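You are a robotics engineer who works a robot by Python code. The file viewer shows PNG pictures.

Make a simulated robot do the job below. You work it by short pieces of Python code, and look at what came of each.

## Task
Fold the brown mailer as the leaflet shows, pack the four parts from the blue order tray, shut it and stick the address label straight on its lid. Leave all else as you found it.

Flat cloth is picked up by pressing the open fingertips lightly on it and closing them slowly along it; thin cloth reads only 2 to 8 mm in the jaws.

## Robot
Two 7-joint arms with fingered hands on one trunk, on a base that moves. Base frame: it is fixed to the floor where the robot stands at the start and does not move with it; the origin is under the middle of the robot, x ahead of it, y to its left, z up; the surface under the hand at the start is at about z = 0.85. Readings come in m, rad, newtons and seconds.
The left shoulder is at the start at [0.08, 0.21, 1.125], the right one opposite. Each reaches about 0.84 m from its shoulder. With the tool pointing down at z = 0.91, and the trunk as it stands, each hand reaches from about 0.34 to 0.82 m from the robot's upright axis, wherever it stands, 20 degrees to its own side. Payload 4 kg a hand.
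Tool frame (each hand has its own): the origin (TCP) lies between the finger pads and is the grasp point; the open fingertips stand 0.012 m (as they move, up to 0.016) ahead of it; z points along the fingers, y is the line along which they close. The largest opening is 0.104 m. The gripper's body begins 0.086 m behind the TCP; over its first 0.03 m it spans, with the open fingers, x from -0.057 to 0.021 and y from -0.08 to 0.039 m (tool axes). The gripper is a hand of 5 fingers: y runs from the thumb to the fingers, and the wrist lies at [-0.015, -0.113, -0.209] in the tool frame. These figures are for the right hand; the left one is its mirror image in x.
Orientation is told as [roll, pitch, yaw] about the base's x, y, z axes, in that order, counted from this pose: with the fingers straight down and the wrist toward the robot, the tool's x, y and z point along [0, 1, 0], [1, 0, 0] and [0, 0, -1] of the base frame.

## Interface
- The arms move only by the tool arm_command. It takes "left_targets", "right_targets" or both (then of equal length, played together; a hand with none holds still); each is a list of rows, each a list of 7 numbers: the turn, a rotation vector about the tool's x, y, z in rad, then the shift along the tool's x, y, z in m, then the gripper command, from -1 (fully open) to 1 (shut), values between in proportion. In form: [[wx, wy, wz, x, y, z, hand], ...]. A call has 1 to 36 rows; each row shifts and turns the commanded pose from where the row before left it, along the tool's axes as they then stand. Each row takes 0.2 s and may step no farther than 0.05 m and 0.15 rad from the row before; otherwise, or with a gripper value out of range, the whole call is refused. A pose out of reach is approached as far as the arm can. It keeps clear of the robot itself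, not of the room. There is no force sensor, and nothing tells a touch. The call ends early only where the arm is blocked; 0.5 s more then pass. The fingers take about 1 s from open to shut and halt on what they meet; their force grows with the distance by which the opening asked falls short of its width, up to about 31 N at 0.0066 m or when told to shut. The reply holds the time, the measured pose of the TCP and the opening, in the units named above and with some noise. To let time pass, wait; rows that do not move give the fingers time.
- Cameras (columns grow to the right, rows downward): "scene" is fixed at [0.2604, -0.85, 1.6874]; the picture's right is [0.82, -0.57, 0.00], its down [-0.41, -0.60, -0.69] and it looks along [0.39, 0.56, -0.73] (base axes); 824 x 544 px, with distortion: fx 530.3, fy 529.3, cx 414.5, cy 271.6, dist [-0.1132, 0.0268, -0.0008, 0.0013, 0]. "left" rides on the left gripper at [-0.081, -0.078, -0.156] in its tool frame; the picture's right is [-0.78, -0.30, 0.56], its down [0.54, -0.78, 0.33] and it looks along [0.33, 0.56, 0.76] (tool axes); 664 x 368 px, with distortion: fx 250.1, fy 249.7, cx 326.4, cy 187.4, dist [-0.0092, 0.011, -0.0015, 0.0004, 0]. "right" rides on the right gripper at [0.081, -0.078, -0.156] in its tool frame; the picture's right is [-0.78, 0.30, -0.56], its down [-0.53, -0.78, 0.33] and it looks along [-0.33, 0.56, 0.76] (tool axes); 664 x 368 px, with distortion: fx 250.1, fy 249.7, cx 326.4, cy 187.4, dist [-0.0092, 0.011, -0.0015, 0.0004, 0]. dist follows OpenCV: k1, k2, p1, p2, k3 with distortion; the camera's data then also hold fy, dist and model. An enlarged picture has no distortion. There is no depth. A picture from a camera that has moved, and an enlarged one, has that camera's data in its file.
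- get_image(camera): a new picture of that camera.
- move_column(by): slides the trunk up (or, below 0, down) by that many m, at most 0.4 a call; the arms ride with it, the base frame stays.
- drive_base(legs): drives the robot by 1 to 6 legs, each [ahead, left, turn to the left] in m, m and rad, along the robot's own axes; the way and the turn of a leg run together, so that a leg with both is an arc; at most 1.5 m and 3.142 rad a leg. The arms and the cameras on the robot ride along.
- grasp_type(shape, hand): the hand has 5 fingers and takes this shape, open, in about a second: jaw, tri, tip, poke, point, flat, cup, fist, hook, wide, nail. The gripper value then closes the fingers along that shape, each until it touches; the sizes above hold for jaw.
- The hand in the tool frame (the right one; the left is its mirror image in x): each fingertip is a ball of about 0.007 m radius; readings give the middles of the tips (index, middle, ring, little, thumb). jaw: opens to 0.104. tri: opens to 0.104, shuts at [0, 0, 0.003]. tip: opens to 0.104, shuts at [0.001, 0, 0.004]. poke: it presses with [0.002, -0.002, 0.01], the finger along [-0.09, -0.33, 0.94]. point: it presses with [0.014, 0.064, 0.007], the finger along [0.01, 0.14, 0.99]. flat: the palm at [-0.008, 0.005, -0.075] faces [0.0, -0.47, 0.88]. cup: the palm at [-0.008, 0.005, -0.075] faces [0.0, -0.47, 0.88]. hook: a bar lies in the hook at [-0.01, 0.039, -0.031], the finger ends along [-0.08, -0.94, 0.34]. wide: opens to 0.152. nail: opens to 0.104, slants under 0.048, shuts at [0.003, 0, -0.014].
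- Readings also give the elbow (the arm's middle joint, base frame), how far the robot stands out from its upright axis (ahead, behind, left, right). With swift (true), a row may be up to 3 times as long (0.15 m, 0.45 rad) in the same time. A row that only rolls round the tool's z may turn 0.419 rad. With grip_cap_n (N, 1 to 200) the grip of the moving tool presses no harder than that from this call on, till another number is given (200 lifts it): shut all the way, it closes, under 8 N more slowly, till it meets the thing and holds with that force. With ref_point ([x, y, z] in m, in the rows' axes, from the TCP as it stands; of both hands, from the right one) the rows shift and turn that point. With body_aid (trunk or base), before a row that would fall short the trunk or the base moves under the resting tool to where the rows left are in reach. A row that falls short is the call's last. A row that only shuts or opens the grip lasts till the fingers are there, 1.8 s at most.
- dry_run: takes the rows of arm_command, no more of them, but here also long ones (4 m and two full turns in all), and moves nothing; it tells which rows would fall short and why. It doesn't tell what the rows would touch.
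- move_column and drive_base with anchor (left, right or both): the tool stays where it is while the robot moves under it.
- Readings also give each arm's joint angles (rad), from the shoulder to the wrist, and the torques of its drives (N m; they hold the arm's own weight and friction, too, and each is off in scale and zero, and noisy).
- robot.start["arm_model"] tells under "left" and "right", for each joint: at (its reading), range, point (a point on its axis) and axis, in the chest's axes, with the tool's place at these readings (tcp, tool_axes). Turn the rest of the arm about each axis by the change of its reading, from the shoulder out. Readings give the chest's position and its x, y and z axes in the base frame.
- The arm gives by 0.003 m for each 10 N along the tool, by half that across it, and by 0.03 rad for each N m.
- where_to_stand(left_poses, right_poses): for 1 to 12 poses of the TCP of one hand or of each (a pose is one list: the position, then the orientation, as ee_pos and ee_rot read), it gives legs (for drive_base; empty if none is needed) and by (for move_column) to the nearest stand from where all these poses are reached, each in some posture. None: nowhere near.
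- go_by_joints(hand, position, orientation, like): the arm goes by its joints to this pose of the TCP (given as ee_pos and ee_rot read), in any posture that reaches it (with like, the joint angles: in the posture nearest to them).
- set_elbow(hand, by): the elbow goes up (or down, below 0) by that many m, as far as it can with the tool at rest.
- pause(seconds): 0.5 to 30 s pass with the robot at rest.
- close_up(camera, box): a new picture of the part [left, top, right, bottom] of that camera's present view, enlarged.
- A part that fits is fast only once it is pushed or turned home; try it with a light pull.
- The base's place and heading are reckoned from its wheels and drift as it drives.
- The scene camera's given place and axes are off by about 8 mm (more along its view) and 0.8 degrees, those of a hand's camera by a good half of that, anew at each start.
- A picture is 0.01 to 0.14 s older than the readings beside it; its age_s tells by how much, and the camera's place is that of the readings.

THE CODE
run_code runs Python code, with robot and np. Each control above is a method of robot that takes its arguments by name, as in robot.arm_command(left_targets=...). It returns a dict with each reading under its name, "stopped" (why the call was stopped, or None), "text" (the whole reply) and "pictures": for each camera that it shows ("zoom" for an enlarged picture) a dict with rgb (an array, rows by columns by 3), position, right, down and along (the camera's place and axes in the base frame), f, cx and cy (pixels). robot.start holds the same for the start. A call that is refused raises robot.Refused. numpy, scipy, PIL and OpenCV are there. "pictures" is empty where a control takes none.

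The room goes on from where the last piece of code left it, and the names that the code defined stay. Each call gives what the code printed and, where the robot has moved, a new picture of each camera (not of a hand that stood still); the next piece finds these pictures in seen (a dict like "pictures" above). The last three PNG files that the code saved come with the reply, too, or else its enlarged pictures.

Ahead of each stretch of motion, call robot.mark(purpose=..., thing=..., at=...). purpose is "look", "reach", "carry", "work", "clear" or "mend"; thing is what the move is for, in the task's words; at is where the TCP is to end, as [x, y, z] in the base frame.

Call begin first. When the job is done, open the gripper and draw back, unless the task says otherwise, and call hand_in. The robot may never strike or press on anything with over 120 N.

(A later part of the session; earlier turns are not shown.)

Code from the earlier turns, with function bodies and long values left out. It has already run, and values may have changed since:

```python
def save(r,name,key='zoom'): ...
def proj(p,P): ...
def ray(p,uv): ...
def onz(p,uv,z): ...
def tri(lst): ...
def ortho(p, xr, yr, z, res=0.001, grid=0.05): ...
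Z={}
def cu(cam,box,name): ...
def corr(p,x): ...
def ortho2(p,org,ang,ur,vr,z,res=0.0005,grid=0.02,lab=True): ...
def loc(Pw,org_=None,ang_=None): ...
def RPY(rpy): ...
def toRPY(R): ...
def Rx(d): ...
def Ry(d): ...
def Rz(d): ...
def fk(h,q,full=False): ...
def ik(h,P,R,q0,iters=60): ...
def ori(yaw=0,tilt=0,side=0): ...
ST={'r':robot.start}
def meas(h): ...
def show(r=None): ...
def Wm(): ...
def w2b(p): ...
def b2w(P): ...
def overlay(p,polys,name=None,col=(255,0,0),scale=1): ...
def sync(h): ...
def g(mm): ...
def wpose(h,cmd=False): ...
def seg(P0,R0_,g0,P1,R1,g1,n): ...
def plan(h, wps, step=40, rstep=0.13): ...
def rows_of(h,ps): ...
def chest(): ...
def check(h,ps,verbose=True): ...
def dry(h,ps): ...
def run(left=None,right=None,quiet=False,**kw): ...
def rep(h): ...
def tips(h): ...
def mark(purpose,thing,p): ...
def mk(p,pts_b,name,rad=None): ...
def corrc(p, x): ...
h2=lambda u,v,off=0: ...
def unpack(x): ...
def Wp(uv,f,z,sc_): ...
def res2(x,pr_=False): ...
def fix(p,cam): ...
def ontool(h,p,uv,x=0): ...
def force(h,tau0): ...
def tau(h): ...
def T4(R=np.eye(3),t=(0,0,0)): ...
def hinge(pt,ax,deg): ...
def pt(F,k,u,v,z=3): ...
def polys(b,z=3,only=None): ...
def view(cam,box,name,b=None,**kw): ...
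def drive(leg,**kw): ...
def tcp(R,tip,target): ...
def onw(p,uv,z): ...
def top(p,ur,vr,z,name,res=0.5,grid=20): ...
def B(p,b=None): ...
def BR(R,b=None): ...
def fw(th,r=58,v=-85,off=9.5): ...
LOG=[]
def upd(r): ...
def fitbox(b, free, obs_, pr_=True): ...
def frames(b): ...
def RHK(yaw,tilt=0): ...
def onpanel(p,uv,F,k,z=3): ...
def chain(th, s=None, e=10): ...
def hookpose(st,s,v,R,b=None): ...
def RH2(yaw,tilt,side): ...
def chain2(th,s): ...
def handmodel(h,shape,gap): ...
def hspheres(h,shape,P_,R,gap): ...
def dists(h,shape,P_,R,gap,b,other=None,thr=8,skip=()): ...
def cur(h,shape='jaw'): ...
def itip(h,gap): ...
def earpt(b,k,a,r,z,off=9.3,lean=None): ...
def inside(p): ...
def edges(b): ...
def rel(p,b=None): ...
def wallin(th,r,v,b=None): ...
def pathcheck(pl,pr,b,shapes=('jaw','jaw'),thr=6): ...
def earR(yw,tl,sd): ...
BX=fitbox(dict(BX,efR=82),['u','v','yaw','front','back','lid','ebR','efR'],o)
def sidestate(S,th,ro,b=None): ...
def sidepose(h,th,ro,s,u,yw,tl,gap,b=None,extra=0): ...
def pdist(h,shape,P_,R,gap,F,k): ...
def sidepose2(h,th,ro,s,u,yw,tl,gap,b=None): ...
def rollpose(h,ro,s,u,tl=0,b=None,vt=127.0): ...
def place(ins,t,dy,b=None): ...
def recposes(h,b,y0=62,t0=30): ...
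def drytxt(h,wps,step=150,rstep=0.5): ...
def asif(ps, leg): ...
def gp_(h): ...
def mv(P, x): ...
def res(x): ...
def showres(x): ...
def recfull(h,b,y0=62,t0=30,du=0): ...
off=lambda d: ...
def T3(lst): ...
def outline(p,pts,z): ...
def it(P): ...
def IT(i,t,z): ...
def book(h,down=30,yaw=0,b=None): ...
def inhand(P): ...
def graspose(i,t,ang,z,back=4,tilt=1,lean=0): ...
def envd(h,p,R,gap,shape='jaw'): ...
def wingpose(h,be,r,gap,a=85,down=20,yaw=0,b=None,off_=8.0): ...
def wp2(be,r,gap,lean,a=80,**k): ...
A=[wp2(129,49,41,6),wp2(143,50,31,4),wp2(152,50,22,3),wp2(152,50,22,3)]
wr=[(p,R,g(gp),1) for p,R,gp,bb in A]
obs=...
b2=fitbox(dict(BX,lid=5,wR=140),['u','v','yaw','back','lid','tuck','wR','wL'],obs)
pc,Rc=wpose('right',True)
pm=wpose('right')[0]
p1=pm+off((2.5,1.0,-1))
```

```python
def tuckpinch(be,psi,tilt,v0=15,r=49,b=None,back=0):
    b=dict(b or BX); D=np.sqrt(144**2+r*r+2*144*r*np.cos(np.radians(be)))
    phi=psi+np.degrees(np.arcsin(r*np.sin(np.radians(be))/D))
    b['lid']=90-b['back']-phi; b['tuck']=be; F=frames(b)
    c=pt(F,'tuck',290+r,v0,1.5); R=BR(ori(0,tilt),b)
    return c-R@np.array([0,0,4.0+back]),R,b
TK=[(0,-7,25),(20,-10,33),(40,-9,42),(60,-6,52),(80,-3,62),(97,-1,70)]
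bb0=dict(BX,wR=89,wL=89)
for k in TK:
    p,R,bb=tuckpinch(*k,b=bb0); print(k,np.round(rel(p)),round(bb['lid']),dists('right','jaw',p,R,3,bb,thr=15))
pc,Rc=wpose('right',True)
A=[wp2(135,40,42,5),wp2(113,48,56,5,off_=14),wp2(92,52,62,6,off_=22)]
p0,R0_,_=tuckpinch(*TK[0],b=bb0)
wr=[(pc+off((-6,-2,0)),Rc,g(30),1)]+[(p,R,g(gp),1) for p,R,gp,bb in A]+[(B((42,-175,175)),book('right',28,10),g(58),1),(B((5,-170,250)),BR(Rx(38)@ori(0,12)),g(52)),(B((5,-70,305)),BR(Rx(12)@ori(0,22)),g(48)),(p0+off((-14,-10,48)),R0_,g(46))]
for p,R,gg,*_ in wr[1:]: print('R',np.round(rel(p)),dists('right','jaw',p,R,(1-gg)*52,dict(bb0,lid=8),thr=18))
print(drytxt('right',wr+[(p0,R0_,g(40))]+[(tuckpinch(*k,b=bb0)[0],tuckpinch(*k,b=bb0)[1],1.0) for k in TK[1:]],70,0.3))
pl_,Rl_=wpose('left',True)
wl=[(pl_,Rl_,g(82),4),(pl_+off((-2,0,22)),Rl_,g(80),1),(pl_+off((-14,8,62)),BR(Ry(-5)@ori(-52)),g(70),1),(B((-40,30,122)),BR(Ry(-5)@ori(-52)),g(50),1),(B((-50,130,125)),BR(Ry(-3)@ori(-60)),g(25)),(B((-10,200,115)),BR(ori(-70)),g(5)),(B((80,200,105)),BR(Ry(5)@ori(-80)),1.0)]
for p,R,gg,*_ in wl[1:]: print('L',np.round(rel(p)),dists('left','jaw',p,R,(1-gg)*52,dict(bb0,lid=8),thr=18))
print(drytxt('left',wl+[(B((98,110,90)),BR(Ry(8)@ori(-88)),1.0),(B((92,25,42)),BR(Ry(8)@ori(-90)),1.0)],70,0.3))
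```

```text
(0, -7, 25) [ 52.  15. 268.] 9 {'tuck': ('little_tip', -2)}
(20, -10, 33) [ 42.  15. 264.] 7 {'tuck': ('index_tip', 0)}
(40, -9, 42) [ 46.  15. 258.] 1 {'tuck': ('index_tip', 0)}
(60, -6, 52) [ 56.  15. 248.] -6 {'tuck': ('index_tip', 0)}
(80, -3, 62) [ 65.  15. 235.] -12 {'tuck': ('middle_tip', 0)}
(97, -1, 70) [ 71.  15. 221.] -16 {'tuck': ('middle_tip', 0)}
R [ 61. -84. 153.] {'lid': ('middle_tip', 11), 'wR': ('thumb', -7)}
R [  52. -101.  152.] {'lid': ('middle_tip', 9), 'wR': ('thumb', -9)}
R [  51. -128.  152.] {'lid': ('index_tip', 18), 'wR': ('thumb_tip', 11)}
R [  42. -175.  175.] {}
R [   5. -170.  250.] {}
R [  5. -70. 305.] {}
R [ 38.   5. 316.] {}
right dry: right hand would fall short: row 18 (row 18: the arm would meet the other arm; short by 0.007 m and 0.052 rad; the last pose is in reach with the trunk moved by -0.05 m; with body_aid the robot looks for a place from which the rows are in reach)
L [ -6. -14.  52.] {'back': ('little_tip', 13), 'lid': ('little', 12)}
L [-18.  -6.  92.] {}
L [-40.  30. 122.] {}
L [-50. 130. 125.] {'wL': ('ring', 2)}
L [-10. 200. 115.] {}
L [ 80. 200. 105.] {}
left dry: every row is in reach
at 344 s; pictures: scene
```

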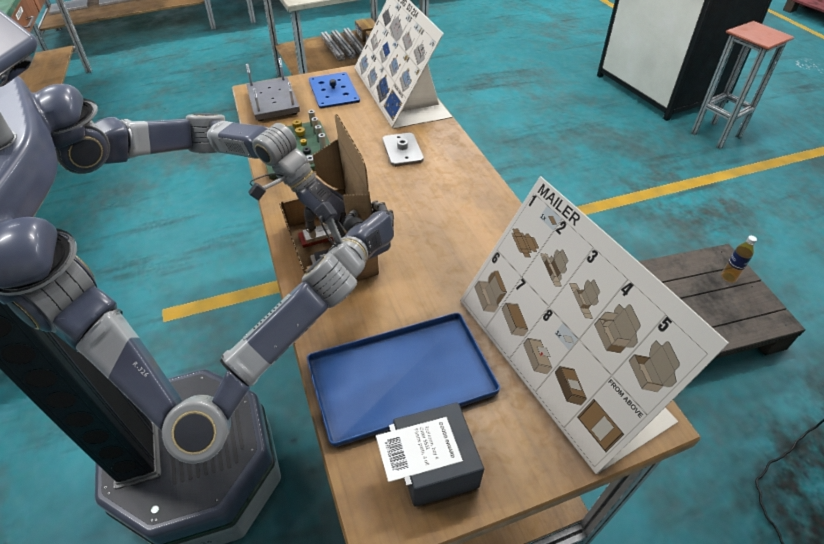

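```python
wl=[(pl_,Rl_,g(82),4),(pl_+off((-2,0,22)),Rl_,g(80),1),(pl_+off((-16,8,62)),BR(Ry(-5)@ori(-52)),g(70),1),(B((-52,25,118)),BR(Ry(-5)@ori(-54)),g(50),1),(B((-72,120,125)),BR(Ry(-3)@ori(-62)),g(25)),(B((-30,205,118)),BR(ori(-70)),g(5)),(B((70,205,108)),BR(Ry(5)@ori(-80)),1.0)]
pl=plan('left',wl,step=48); pr=plan('right',wr,step=46,rstep=0.145); print(len(pl),len(pr))
def psW(ps): return [(b2w(x[0]),Wm().T@x[1],(1-x[2])*52) for x in ps]
ok=True
L_,R_=psW(pl),psW(pr)
for i in range(3,max(len(pl),len(pr))):
    a=L_[min(i,len(L_)-1)]; c_=R_[min(i,len(R_)-1)]
    dl=dists('left','jaw',*a,dict(bb0,lid=8),other=('right','jaw')+c_,thr=10); dr=dists('right','jaw',*c_,dict(bb0,lid=8),thr=10)
    if dl or dr: print(i,dl,dr)
```

```text
16 16
3 {'back': ('little_tip', 9)} {}
at 344 s; pictures: none, as the robot has not moved
```

```python
mark('reach','mailer lid tuck flap',wr[-1][0])
run(pl,pr)
view('scene',[270,90,420,305],'s2')
view('right',[100,60,500,368],'r2')
view('left',[150,0,664,368],'l2')
```

```text
left at [-85.1 182.1 107.9] err [-0.5 -0.7 -0.1] rot err [ 0.  -0.2 -0.1] gap 0.2 q [ 0.55  1.46 -1.02  0.74  1.7  -1.68 -1.13]
right at [-80.3 -19.1 317.1] err [0.6 0.5 1. ] rot err [ 0.1 -0.2  0.2] gap 46.0 q [ 0.21  1.92 -1.25  1.5   0.86 -1.55  1.19]
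at 349 s; pictures: scene, right, left, s2.png, r2.png, l2.png
```

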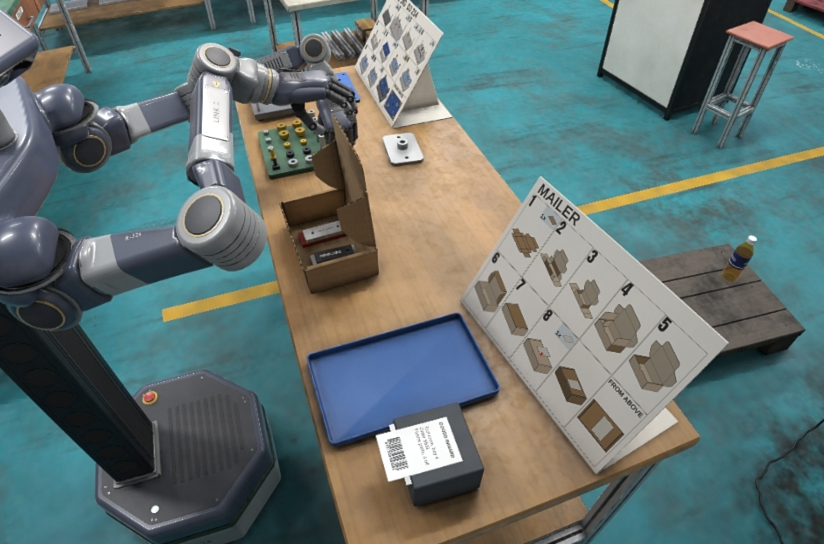

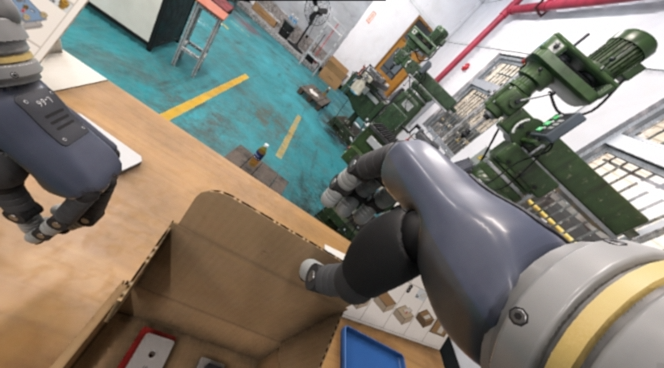

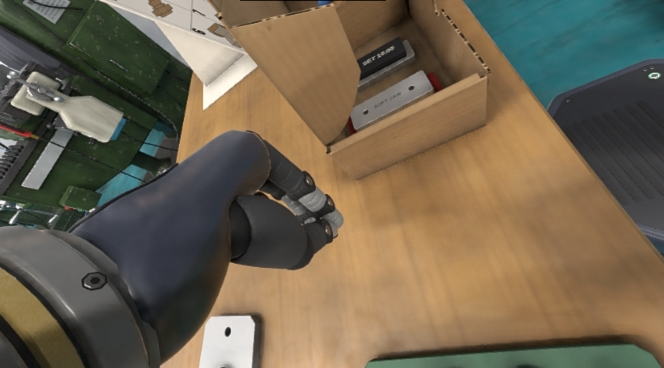

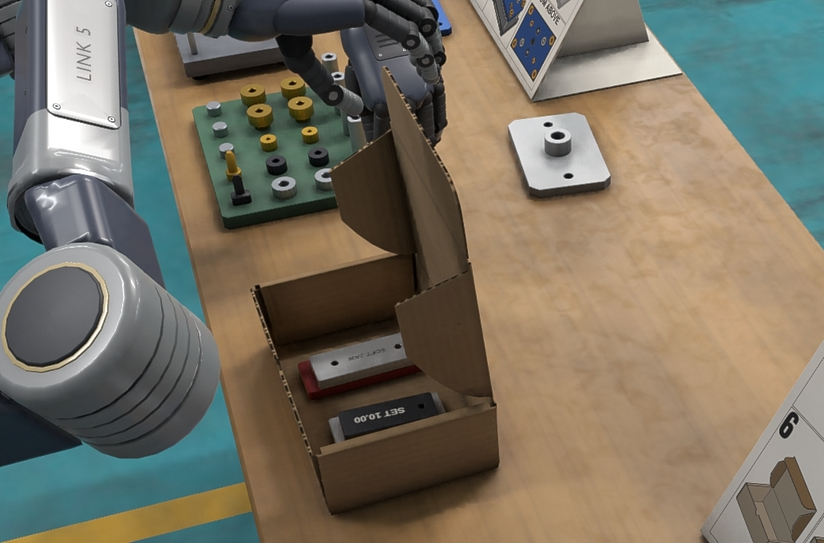

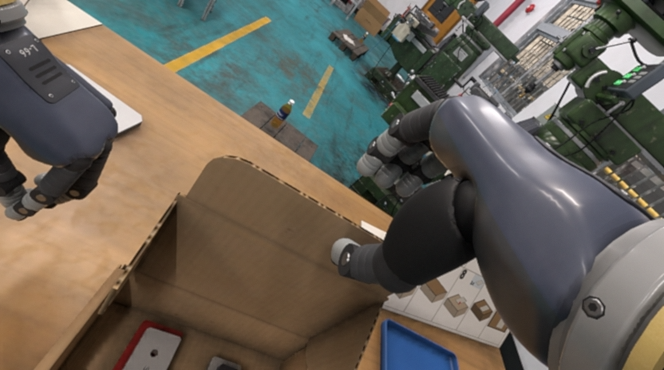

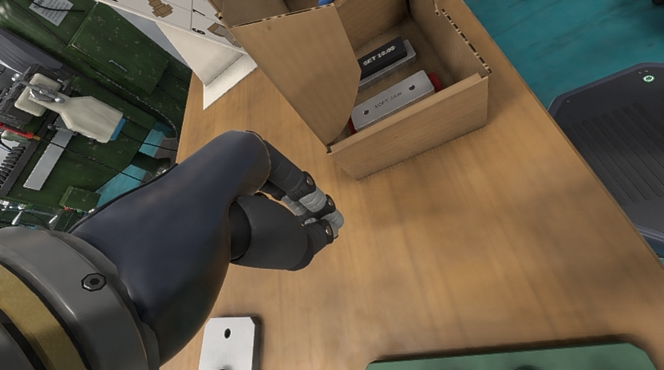

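```python
view('scene',[275,115,395,295],'s2')
view('right',[60,170,360,368],'r2')
view('left',[200,0,510,190],'l2')
```

```text
at 349 s; pictures: s2.png, r2.png, l2.png
```

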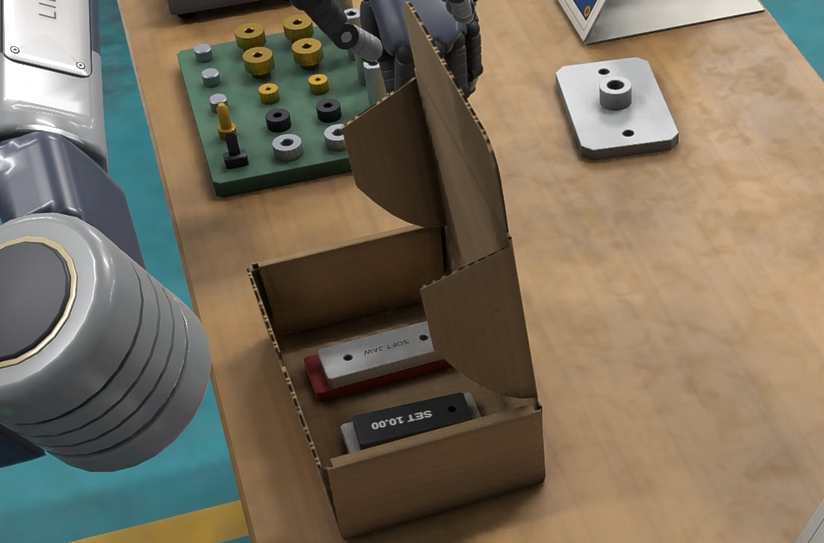

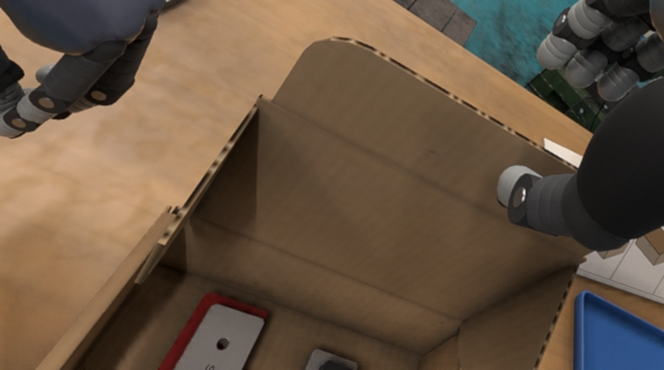

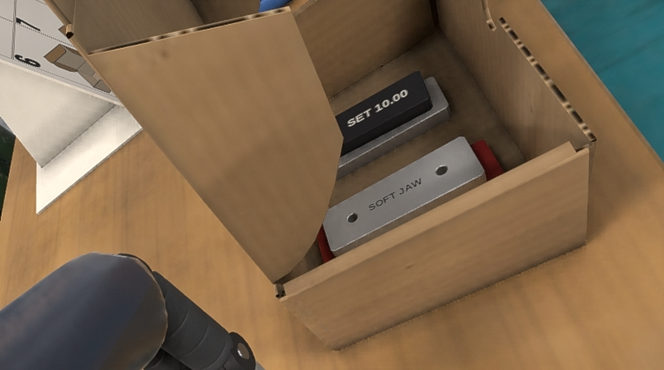

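```python
obs=[(Z['s2'],(344,126),'wL',(261,166.7,1.5)),(Z['s2'],(356,184),'wL',(212,166.7,3)),(Z['s2'],(421,287),'wR',(261,-166.7,1.5)),(Z['s2'],(434,349),'wR',(212,-166.7,0)),(Z['s2'],(509,237),'tuck',(290,-100.5,1.5)),(Z['s2'],(406,1),'tuck',(355,85,1.5)),(Z['s2'],(255,264),'sL',(-75.3,187.8,0)),(Z['s2'],(248,269),'front',(-145.3,112.5,1.5)),(Z['s2'],(343,538),'sR',(-75,-116.5,0)),(Z['s2'],(545,480),'sR',(75,-116.5,0)),(Z['s2'],(541,408),'sR',(75.3,-187.8,0)),(Z['s2'],(328,469),'sR',(-75.3,-187.8,0)),
(Z['r2'],(162,242),'wL',(261,166.7,1.5)),(Z['r2'],(261,97),'wL',(284,105,1.5)),(Z['r2'],(400,66),'tuck',(355,85,1.5),(355,-85,1.5)),(Z['r2'],(530,143),'tuck',(355,85,1.5),(355,-85,1.5)),(Z['r2'],(462,319),'back',(146,-106,3),(146,106,3)),
(Z['l2'],(292,11),'wL',(261,166.7,0)),(Z['l2'],(342,144),'wL',(212,166.7,0)),(Z['l2'],(88,55),'wL',(284,105,0)),(Z['l2'],(334,351),'sL',(75,116.5,0)),(Z['l2'],(586,243),'sL',(-75,116.5,0)),(Z['l2'],(589,151),'sL',(-75.3,187.8,0)),(Z['l2'],(284,299),'sL',(75.3,187.8,0)),(Z['l2'],(594,140),'front',(-145.3,112.5,1.5)),(Z['l2'],(276,285),'back',(146,112.5,1.5))]
b2=fitbox(dict(BX,lid=8,wR=90,wL=90),['u','v','yaw','front','back','lid','tuck','wR','wL'],obs)
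view('right',[60,170,360,368],'r3',b2)
view('left',[200,0,510,190],'l3',b2)
```

```text
{'u': -119.4, 'v': -33.9, 'yaw': 11.2, 'front': 85.8, 'back': 88.3, 'lid': 5.2, 'tuck': 3.7, 'wR': 104.5, 'wL': 90.9} res [ 4.7  2.6  2.6  2.3  1.5  5.3  5.   4.2  7.4  5.8  7.7  6.8  4.2  1.9
  1.2  3.2  1.2  4.6  9.3  4.2  2.3  2.6  1.5  4.1  1.8 10.9]
at 349 s; pictures: r3.png, l3.png
```

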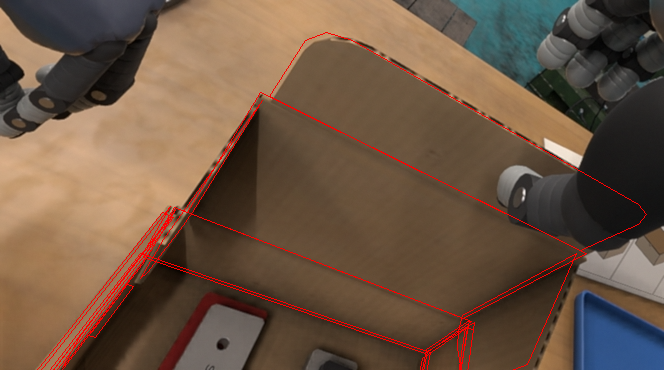

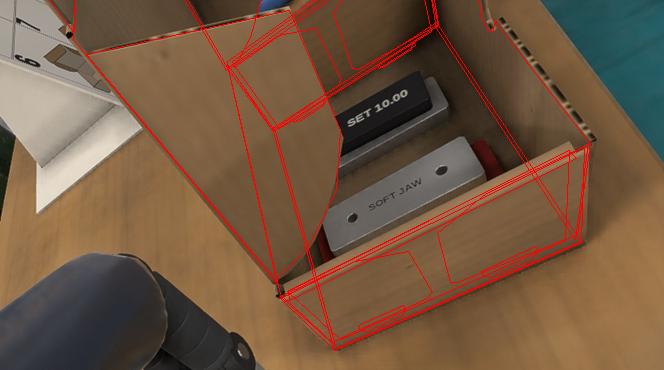

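```python
BX.update({k:b2[k] for k in ('u','v','yaw','front','back','lid','tuck','wR','wL')})
print('j1',[np.round(rel(onw(Z['l2'],q,25)))[:2] for q in ((352,217),(442,170))],'red',[np.round(rel(onw(Z['s2'],q,13)))[:2] for q in ((304,358),(317,392))])
TK=[(3.7,-4.5,25),(20,-8,33),(40,-8,42),(60,-6,52),(80,-3,62),(97,-1,70)]
TP=[tuckpinch(*k,r=48) for k in TK]
p0,R0_,_=TP[0]
wr=[(p0+off((-6,-3,24)),R0_,g(42),1),(p0,R0_,g(34),1),(p0,R0_,1.0,3)]
full=wr+[(p,R,1.0,2) for p,R,bb in TP[1:]]
t=drytxt('right',full,45,0.14); print(t)
if 'every' in t:
    mark('work','mailer lid tuck flap',TP[2][0])
    run(None,plan('right',full[:5]))
    view('right',[60,100,420,368],'r2',TP[2][2])
    view('scene',[275,115,395,295],'s2',TP[2][2])
```

```text
j1 [array([32., 42.]), array([-28.,  43.])] red [array([-55.,  69.]), array([-55.,  28.])]
right dry: every row is in reach
right at [-77.1  -9.5 264.9] err [-2.3  0.3  7.4] rot err [-0.1 -0.5  0.4] gap 8.6 q [ 0.24  1.78 -1.48  1.74  0.41 -1.47  1.5 ]
at 352 s; pictures: scene, right, r2.png, s2.png
```

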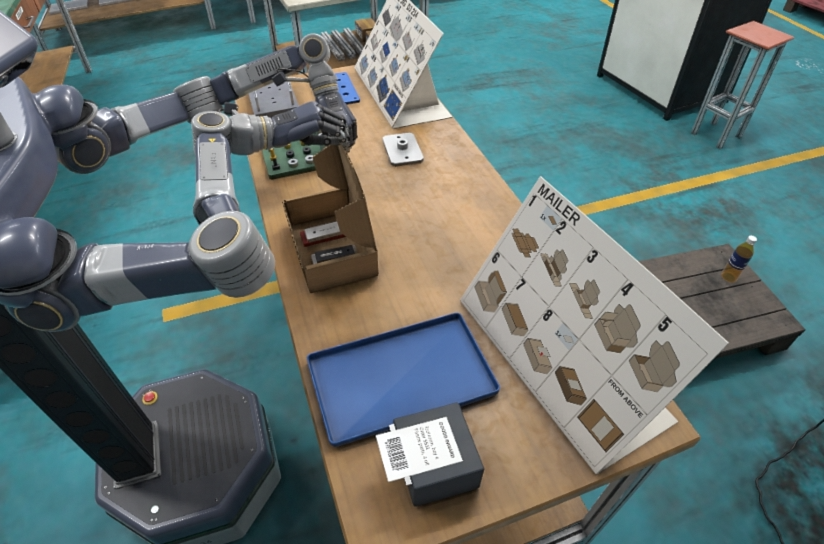

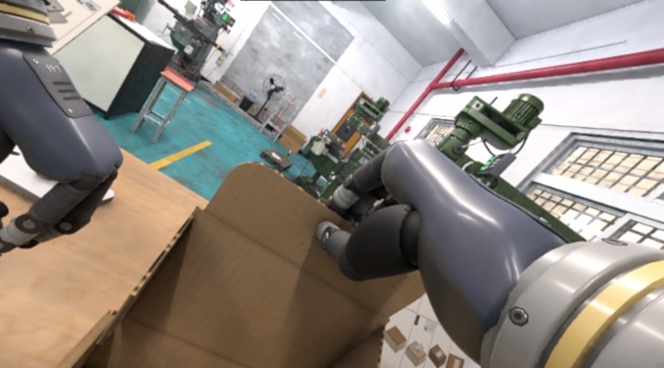

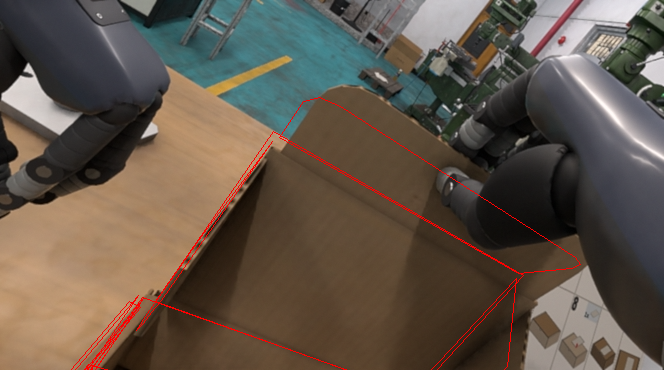

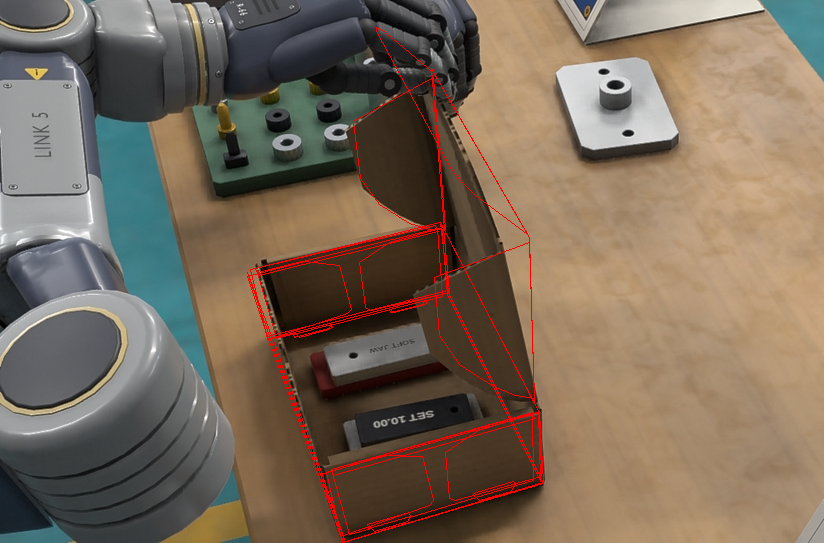

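```python
print([np.round(rel(t),1) for t in tips('right')], np.array(ST['r']['right_fingertips'])*1000)
view('left',[100,0,420,200],'l2')
view('right',[130,130,430,368],'r2')
view('scene',[300,100,390,290],'s2')
```

```text
[array([ 56.1,  19.7, 269.6]), array([ 56.9,   5. , 269.8]), array([ 54.9, -12.1, 271. ]), array([ 50.6, -27. , 284.9]), array([ 44.9,  16.6, 265.2])] [[  3.9  10.5   3.2]
 [-10.8  11.1   3.6]
 [-27.9  10.3   1.3]
 [-42.8  16.4 -11.9]
 [  0.9  -0.8  -1.1]]
at 352 s; pictures: l2.png, r2.png, s2.png
```

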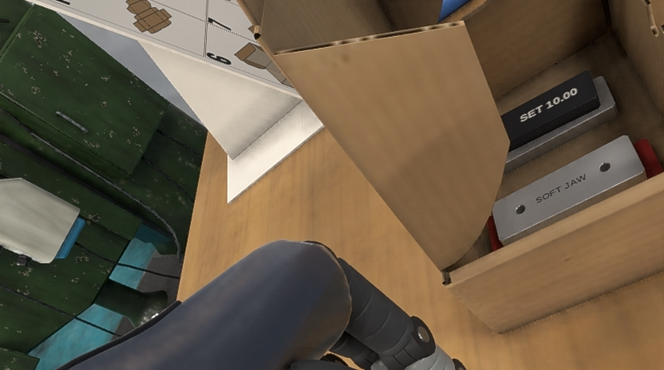

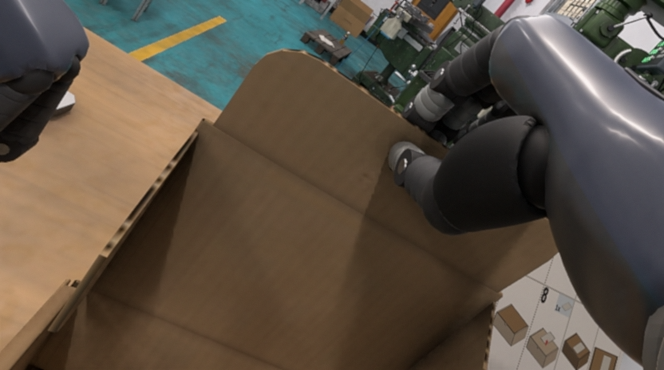

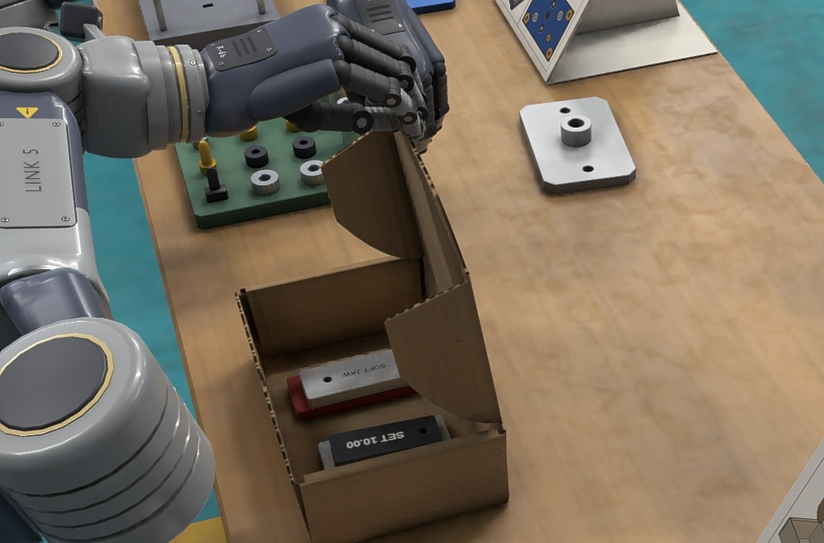

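```python
obs=[(Z['s2'],(322,166),'wL',(261,166.7,1.5)),(Z['s2'],(385,320),'wR',(261,-166.7,1.5)),(Z['s2'],(468,273),'tuck',(290,-100.5,1.5)),(Z['s2'],(242,289),'sL',(-75.3,187.8,0)),(Z['s2'],(235,294),'front',(-145.3,112.5,1.5)),(Z['s2'],(509,502),'sR',(75,-116.5,0)),(Z['s2'],(505,431),'sR',(75.3,-187.8,0)),(Z['s2'],(301,485),'sR',(-75.3,-187.8,0)),(Z['s2'],(431,184),'tuck',(355,-85,1.5)),
(Z['r2'],(102,254),'wL',(261,166.7,1.5)),(Z['r2'],(203,121),'wL',(284,105,1.5)),(Z['r2'],(330,70),'tuck',(355,85,1.5),(355,-85,1.5)),(Z['r2'],(380,103),'tuck',(355,85,1.5),(355,-85,1.5)),(Z['r2'],(215,123),'tuck',(290,100.5,3)),(Z['r2'],(503,294),'tuck',(290,-100.5,3)),(Z['r2'],(240,84),'tuck',(290,100.5,1.5),(340,100,1.5)),
(Z['l2'],(464,22),'wL',(261,166.7,0)),(Z['l2'],(510,146),'wL',(212,166.7,0)),(Z['l2'],(276,54),'wL',(284,105,0)),(Z['l2'],(495,334),'sL',(75,116.5,0)),(Z['l2'],(451,284),'sL',(75.3,187.8,0)),(Z['l2'],(257,34),'tuck',(290,100.5,1.5)),(Z['l2'],(244,4),'tuck',(290,100.5,1.5),(340,100,1.5))]
b2=fitbox(dict(BX,lid=8,tuck=5),['u','v','yaw','back','lid','tuck','wR','wL'],obs)
F=frames(b2); print([np.round(rel(pt(F,'tuck',290+r,15,1.5),b2),1) for r in (0,48,65)],[np.round(rel(t,b2),1) for t in tips('right')])
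view('right',[130,130,430,368],'r3',b2)
```

```text
{'u': -115.5, 'v': -34.7, 'yaw': 8.7, 'back': 89.2, 'lid': 6.7, 'tuck': 9.2, 'wR': 108.4, 'wL': 91.0} res [ 4.5  1.5  2.6  2.9  3.8  5.8 10.4  7.6  4.9  3.1  5.3  4.2  2.7  3.
  6.4  0.7  6.1  7.7  2.5  2.8  5.7  1.7  2. ]
[array([ 60.7,  15. , 216.2]), array([ 48.2,  15. , 262.6]), array([ 43.8,  15. , 279. ])] [array([ 51.6,  23.5, 269.6]), array([ 53. ,   8.9, 269.8]), array([ 51.7,  -8.3, 271. ]), array([ 48. , -23.4, 284.9]), array([ 40.5,  19.9, 265.2])]
at 352 s; pictures: r3.png
```

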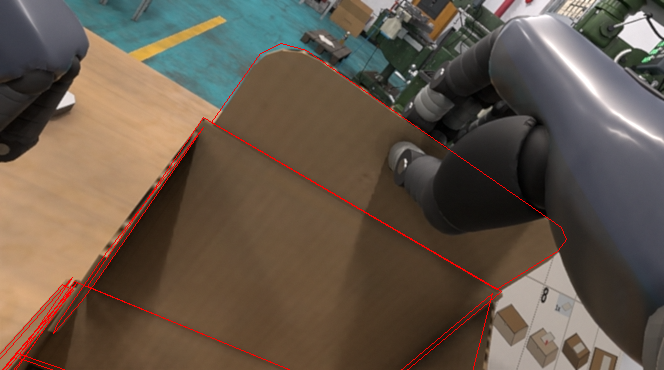

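```python
BX.update({k:b2[k] for k in ('u','v','yaw','back','lid','tuck','wL')}); BX['wR']=104
TP=[tuckpinch(*k,r=48,v0=19) for k in [(42,-11,49),(52,-10,55)]]
print(np.round(rel(wpose('right',True)[0]),1),[np.round(rel(p),1) for p,R,bb in TP])
run(None,plan('right',[(p,R,1.0,1) for p,R,bb in TP]+[(TP[-1][0],TP[-1][1],1.0,1)]))
print(np.array(ST['r']['right_fingertips'])*1000)
view('right',[60,100,420,368],'r2',TP[-1][2])
view('scene',[275,115,395,295],'s2',TP[-1][2])
```

```text
[ 44.1  18.5 257.5] [array([ 37.6,  19. , 254.8]), array([ 41.4,  19. , 250.2])]
right at [-79.9 -10.6 258.7] err [-2.3 -0.9  8.5] rot err [-0.2 -1.2  0.3] gap 8.9 q [ 0.19  1.72 -1.66  1.79  0.08 -1.58  1.68]
[[  6.1  10.4   2.3]
 [ -9.6  11.4   3.1]
 [-27.5  12.    0.6]
 [-43.2  17.4 -12.4]
 [  1.7   0.4  -2.3]]
at 353 s; pictures: scene, right, r2.png, s2.png
```

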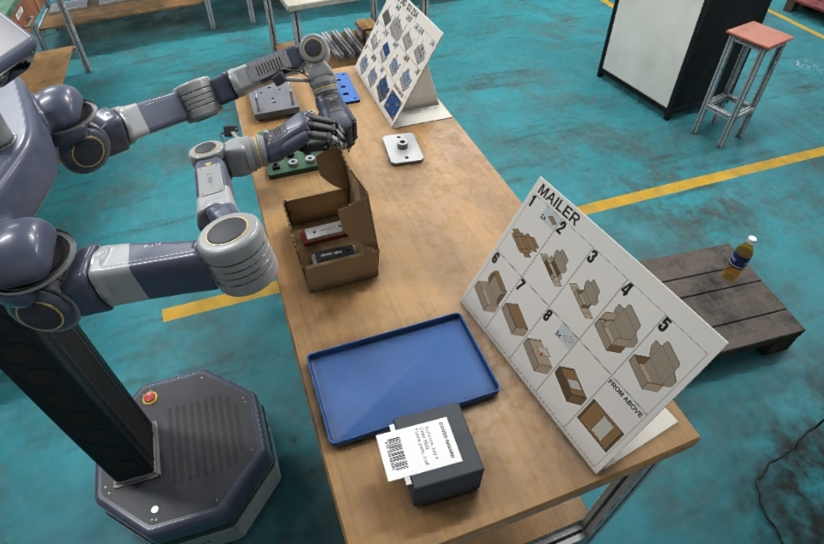

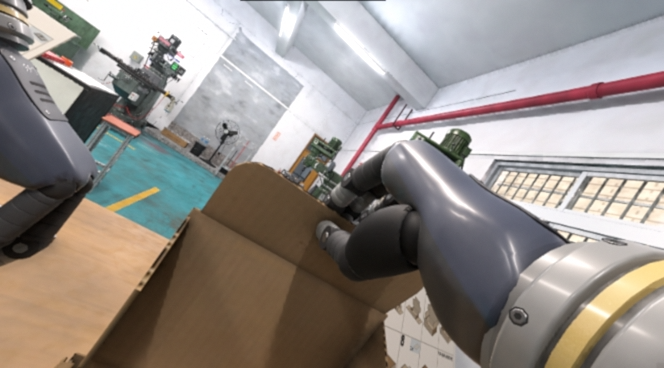

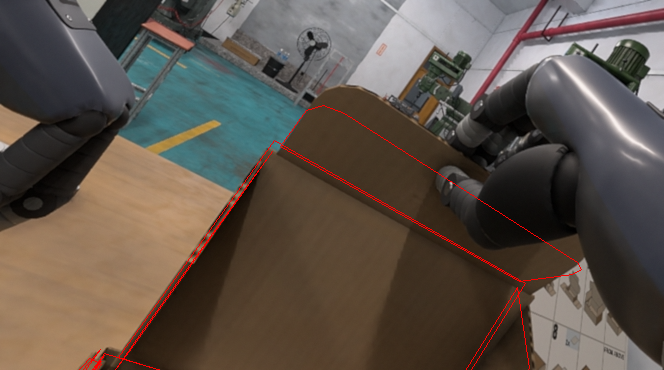

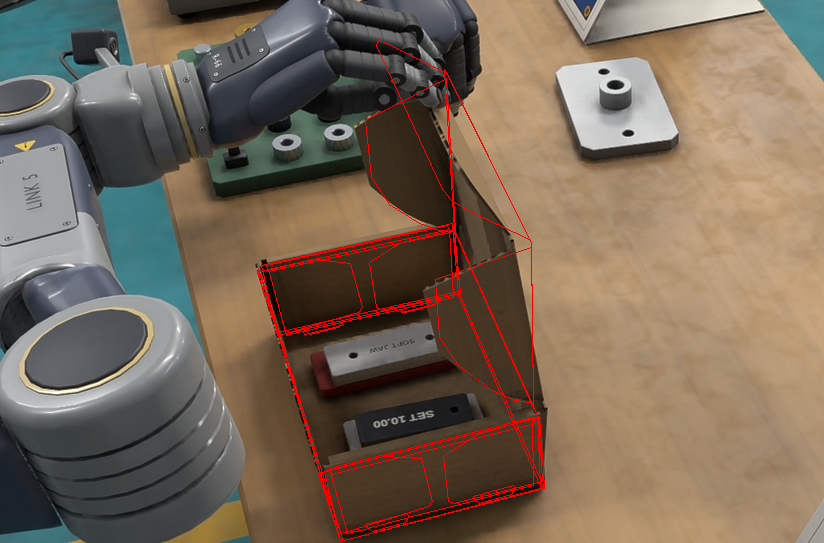

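```python
view('left',[100,0,420,200],'l2')
view('right',[130,130,430,368],'r2')
view('scene',[300,100,390,290],'s2')
print([ (np.round(r_['right_joint torques'],2)) for r_ in LOG[-3:]])
```

```text
[array([-1.11,  9.91,  5.77, -1.51, -1.05,  0.52, -0.06]), array([-2.33,  4.73,  2.12, -1.33,  0.97,  0.21,  0.14]), array([-1.71,  2.58,  0.99, -0.8 ,  2.14,  0.53,  0.16])]
at 353 s; pictures: l2.png, r2.png, s2.png
```

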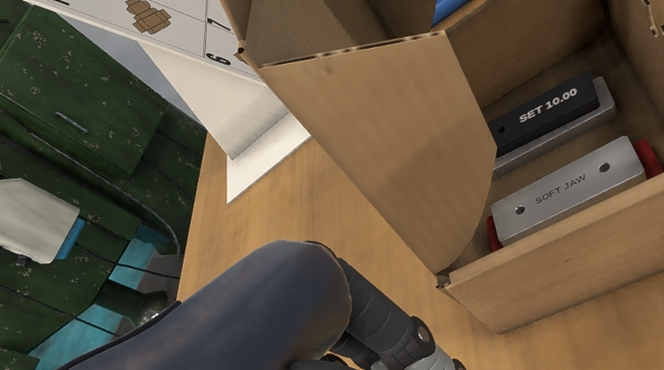

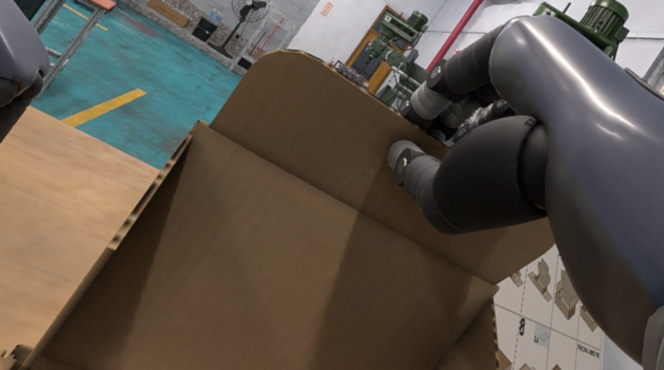

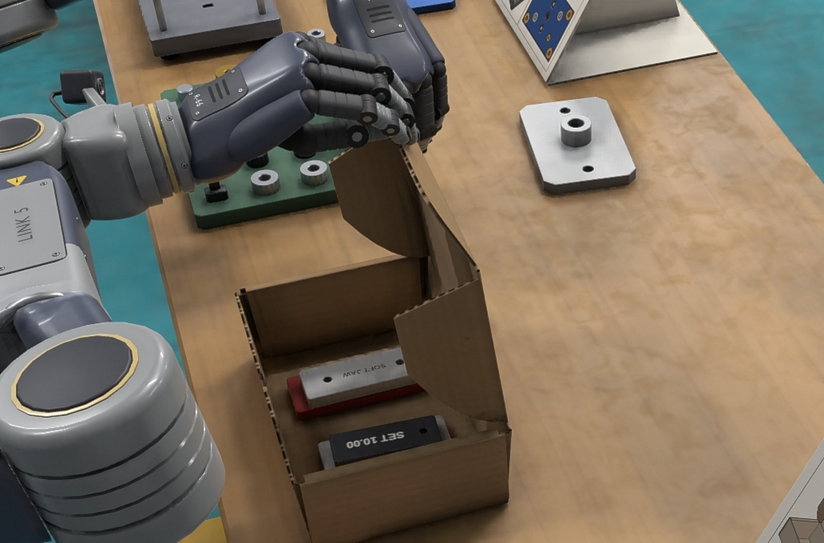

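```python
TP=[tuckpinch(*k,r=50,v0=19) for k in [(64,-7,60),(73,-5,64),(82,-3,68)]]
print([np.round(rel(p),1) for p,R,bb in TP])
wr=[(p,R,1.0,1) for p,R,bb in TP]+[(TP[-1][0],TP[-1][1],1.0,1)]
t=drytxt('right',wr); print(t)
if 'every' in t:
    run(None,plan('right',wr))
    print(np.array(ST['r']['right_fingertips'])*1000,ST['r']['right_joint torques'])
    view('left',[100,0,420,200],'l2',TP[-1][2])
    view('right',[60,100,420,368],'r2',TP[-1][2])
    view('scene',[275,115,395,295],'s2',TP[-1][2])
```

```text
[array([ 51.1,  19. , 245.6]), array([ 57.4,  19. , 239.8]), array([ 63.4,  19. , 233.1])]
right dry: every row is in reach
right at [-55.6  -7.4 236. ] err [ 0.1 -1.   2.9] rot err [-0.1 -0.4  0. ] gap 8.4 q [ 0.16  1.64 -1.86  1.7  -0.24 -1.6   1.87]
[[  5.6  10.2   2.4]
 [-11.1  11.4   2.5]
 [-28.5  11.6   0.5]
 [-43.   12.4 -13. ]
 [  1.   -1.3  -1.3]] [-1.69, 6.65, 3.6, 0.16, 0.23, 0.38, 0.11]
at 354 s; pictures: scene, right, l2.png, r2.png, s2.png
```

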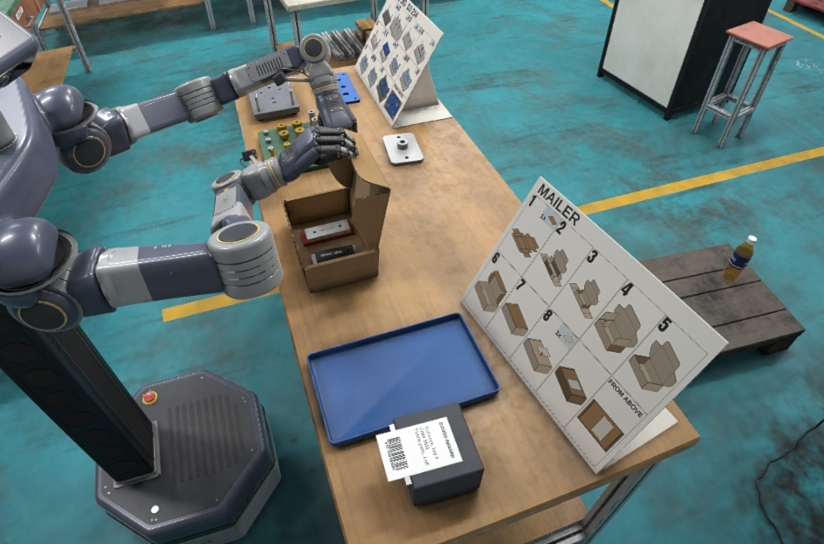

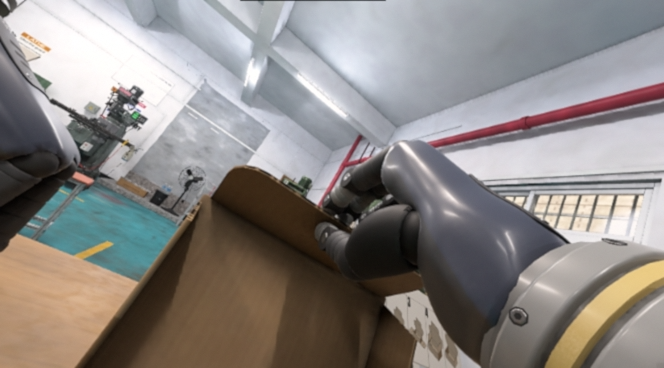

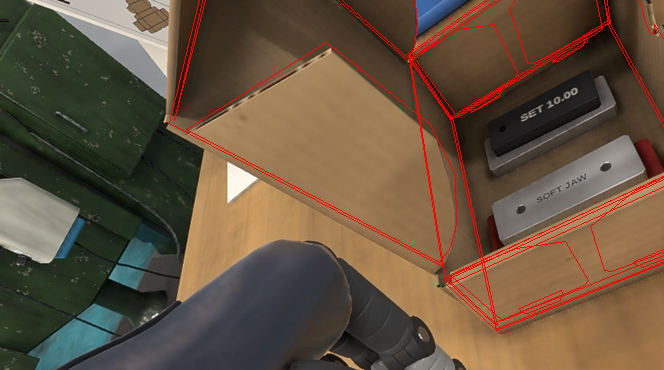

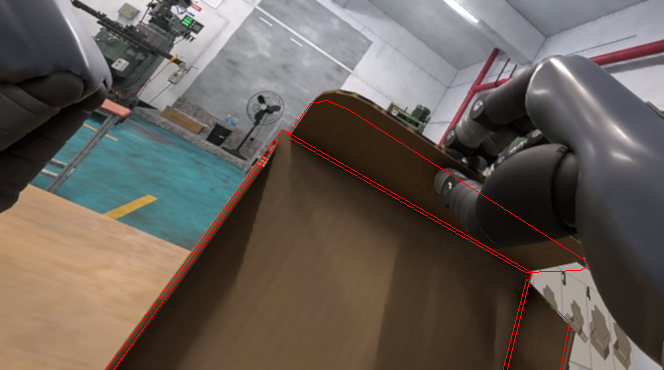

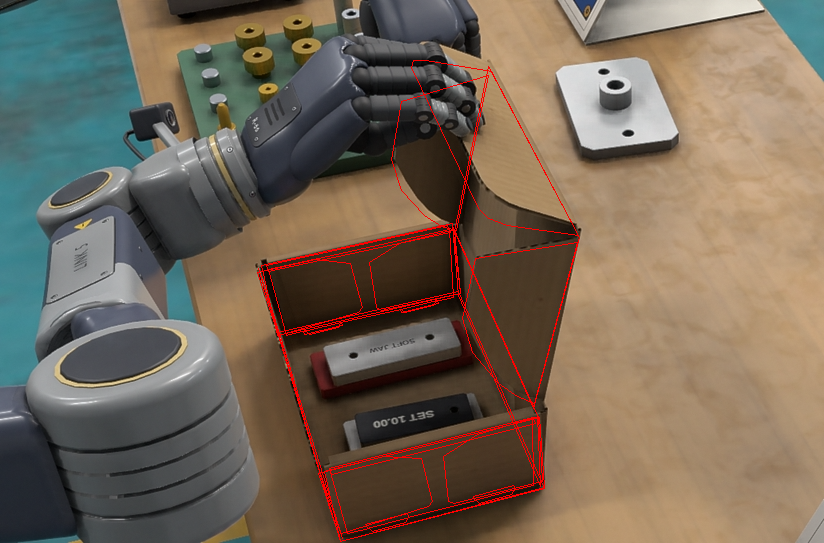

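```python
TP=[tuckpinch(*k,r=50,v0=19) for k in [(94,-1,73),(106,0,77)]]
print([np.round(rel(p),1) for p,R,bb in TP])
wr=[(p,R,1.0,1) for p,R,bb in TP]+[(TP[-1][0],TP[-1][1],1.0,1)]
t=drytxt('right',wr); print(t)
if 'every' in t:
    run(None,plan('right',wr))
    print(np.array(ST['r']['right_fingertips'])*1000,ST['r']['right_joint torques'])
    view('left',[100,0,420,200],'l2')
    view('right',[130,130,430,368],'r2')
    view('scene',[300,130,420,295],'s2')
```

```text
[array([ 69. ,  19. , 223.2]), array([ 71.6,  19. , 212.7])]
right dry: every row is in reach
right at [-48.   -6.8 215.5] err [-0.4 -1.7  2.8] rot err [ 0.1 -0.4  0.1] gap 8.1 q [ 0.11  1.52 -2.    1.57 -0.48 -1.66  2.  ]
[[  5.6  10.2   2.4]
 [-11.1  11.2   1.6]
 [-28.1  11.   -0.2]
 [-43.3  11.9 -13.5]
 [  1.3  -2.   -0.3]] [-2.16, 7.22, 3.76, 0.83, 0.18, 0.51, 0.05]
at 355 s; pictures: scene, right, l2.png, r2.png, s2.png
```

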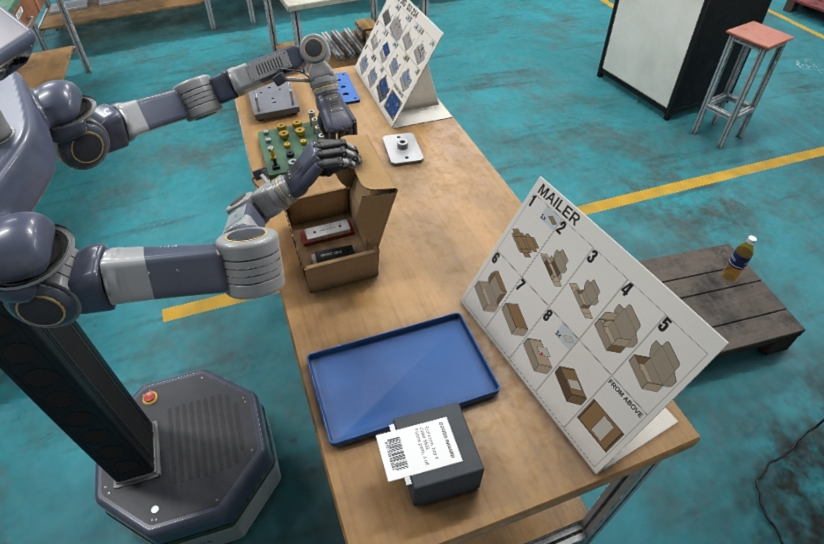

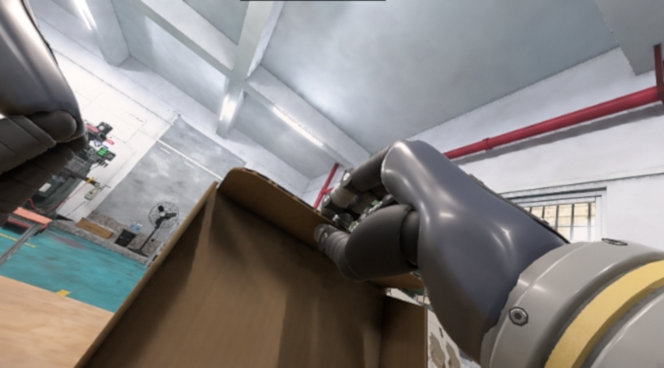

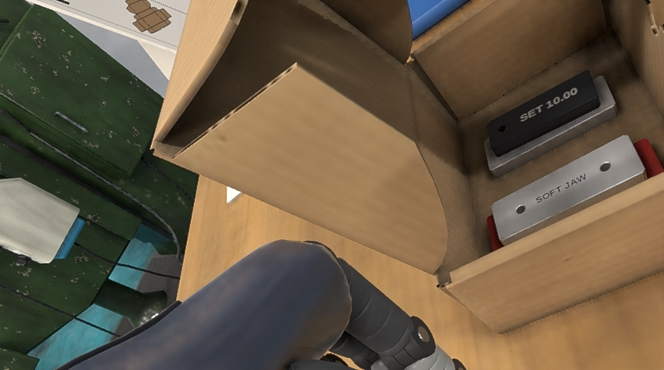

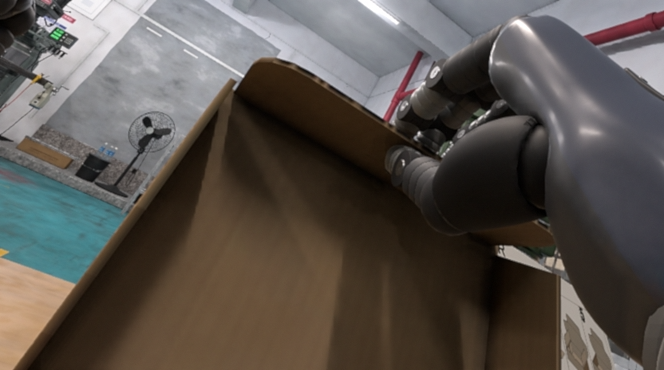

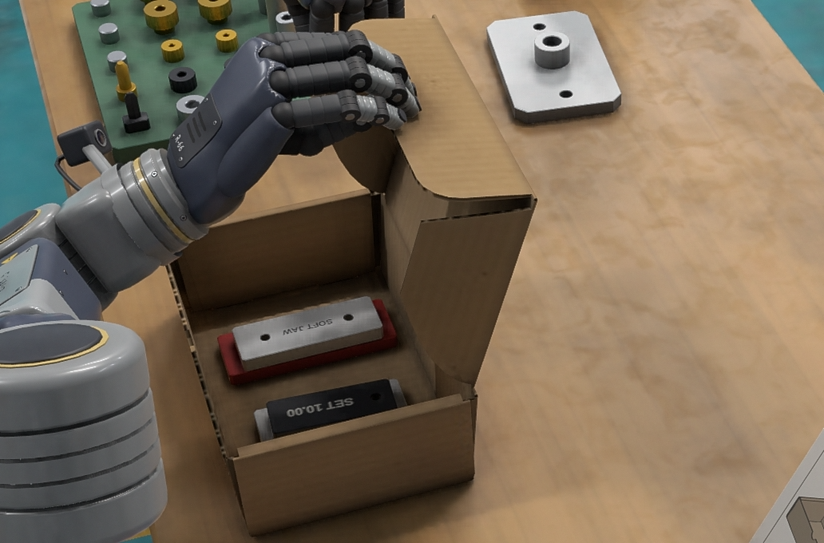

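```python
obs=[(Z['s2'],(420,222),'wR',(261,-166.7,1.5)),(Z['s2'],(401,293),'wR',(212,-166.7,0)),(Z['s2'],(533,196),'tuck',(290,-100.5,0)),(Z['s2'],(435,16),'tuck',(290,100.5,0)),(Z['s2'],(450,197),'tuck',(340,-100,0)),(Z['s2'],(367,18),'tuck',(340,100,0)),(Z['s2'],(474,477),'sR',(75,-116.5,0)),(Z['s2'],(472,401),'sR',(75.3,-187.8,0)),(Z['s2'],(234,460),'sR',(-75.3,-187.8,0)),(Z['s2'],(253,537),'sR',(-75,-116.5,0)),(Z['s2'],(370,189),'sL',(75.3,187.8,0)),(Z['s2'],(226,459),'front',(-145.3,-112.5,1.5)),(Z['s2'],(476,394),'back',(146,-112.5,1.5)),
(Z['r2'],(300,70),'tuck',(355,85,1.5),(355,-85,1.5)),(Z['r2'],(370,113),'tuck',(355,85,1.5),(355,-85,1.5)),(Z['r2'],(236,91),'tuck',(290,100.5,3)),(Z['r2'],(230,80),'wL',(284,105,1.5)),
(Z['l2'],(297,63),'wL',(261,166.7,0)),(Z['l2'],(415,143),'wL',(212,166.7,0)),(Z['l2'],(174,160),'wL',(284,105,0)),(Z['l2'],(495,334),'sL',(75,116.5,0)),(Z['l2'],(451,284),'sL',(75.3,187.8,0)),(Z['l2'],(154,147),'tuck',(290,100.5,1.5)),(Z['l2'],(233,25),'tuck',(340,100,1.5)),(Z['l2'],(439,280),'back',(146,112.5,1.5))]
b2=fitbox(dict(BX,lid=-17,tuck=97),['u','v','yaw','front','back','lid','tuck','wR','wL'],obs)
```

```text
{'u': -115.5, 'v': -33.9, 'yaw': 9.3, 'front': 85.8, 'back': 84.9, 'lid': -12.4, 'tuck': 96.9, 'wR': 106.3, 'wL': 89.6} res [ 3.2  2.1  2.2  4.9  6.5  9.2  6.6  5.8  7.5  6.7  1.1  4.9  5.1  6.1
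  3.4  8.8 13.   6.3  2.6  6.   3.   5.1  7.6 18.8  3.6]
at 355 s; pictures: none, as the robot has not moved
```

```python
BX.update({k:b2[k] for k in ('u','v','yaw','front','wL')}); BX.update(back=86,wR=104)
TP=[tuckpinch(*k,r=50,v0=19) for k in [(86,-5,70),(68,-10,63),(54,-15,56)]]
p3,R3,bb3=TP[-1]
wr=[(TP[0][0],TP[0][1],1.0,1),(TP[1][0],TP[1][1],g(8),1),(p3,R3,g(36),2),(p3+off((-30,0,24)),BR(ori(0,48)),g(42),1),(p3+off((-34,-2,56)),BR(ori(0,40)),g(44),1),(p3+off((-16,-4,78)),BR(ori(0,32)),g(45),1)]
for p,R,gg,_ in wr[2:]:
    print(np.round(rel(p)),[dists('right','jaw',p,R,(1-gg)*52,dict(bb3,lid=l_,tuck=t_k),thr=15) for l_,t_k in ((6,52),(0,60),(8,45))])
t=drytxt('right',wr); print(t)
if 'every' in t:
    mark('clear','mailer lid tuck flap',wr[-1][0])
    run(None,plan('right',wr,rstep=0.145))
    view('left',[100,0,420,200],'l2')
    view('right',[60,130,430,368],'r2')
    view('scene',[275,115,395,295],'s2')
```

```text
[ 30.  19. 247.] [{'tuck': ('index_tip', 15)}, {'tuck': ('index_tip', 8)}, {'tuck': ('little_tip', 13)}]
[  0.  19. 271.] [{}, {}, {}]
[ -4.  17. 303.] [{}, {}, {}]
[ 14.  15. 325.] [{}, {}, {}]
right dry: every row is in reach
right at [-104.8  -18.2  324.6] err [-0.8 -1.4 -0.4] rot err [-0.1 -0.3 -0. ] gap 44.3 q [ 0.18  1.85 -1.23  1.66  0.67 -1.66  1.28]
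at 358 s; pictures: scene, right, l2.png, r2.png, s2.png
```

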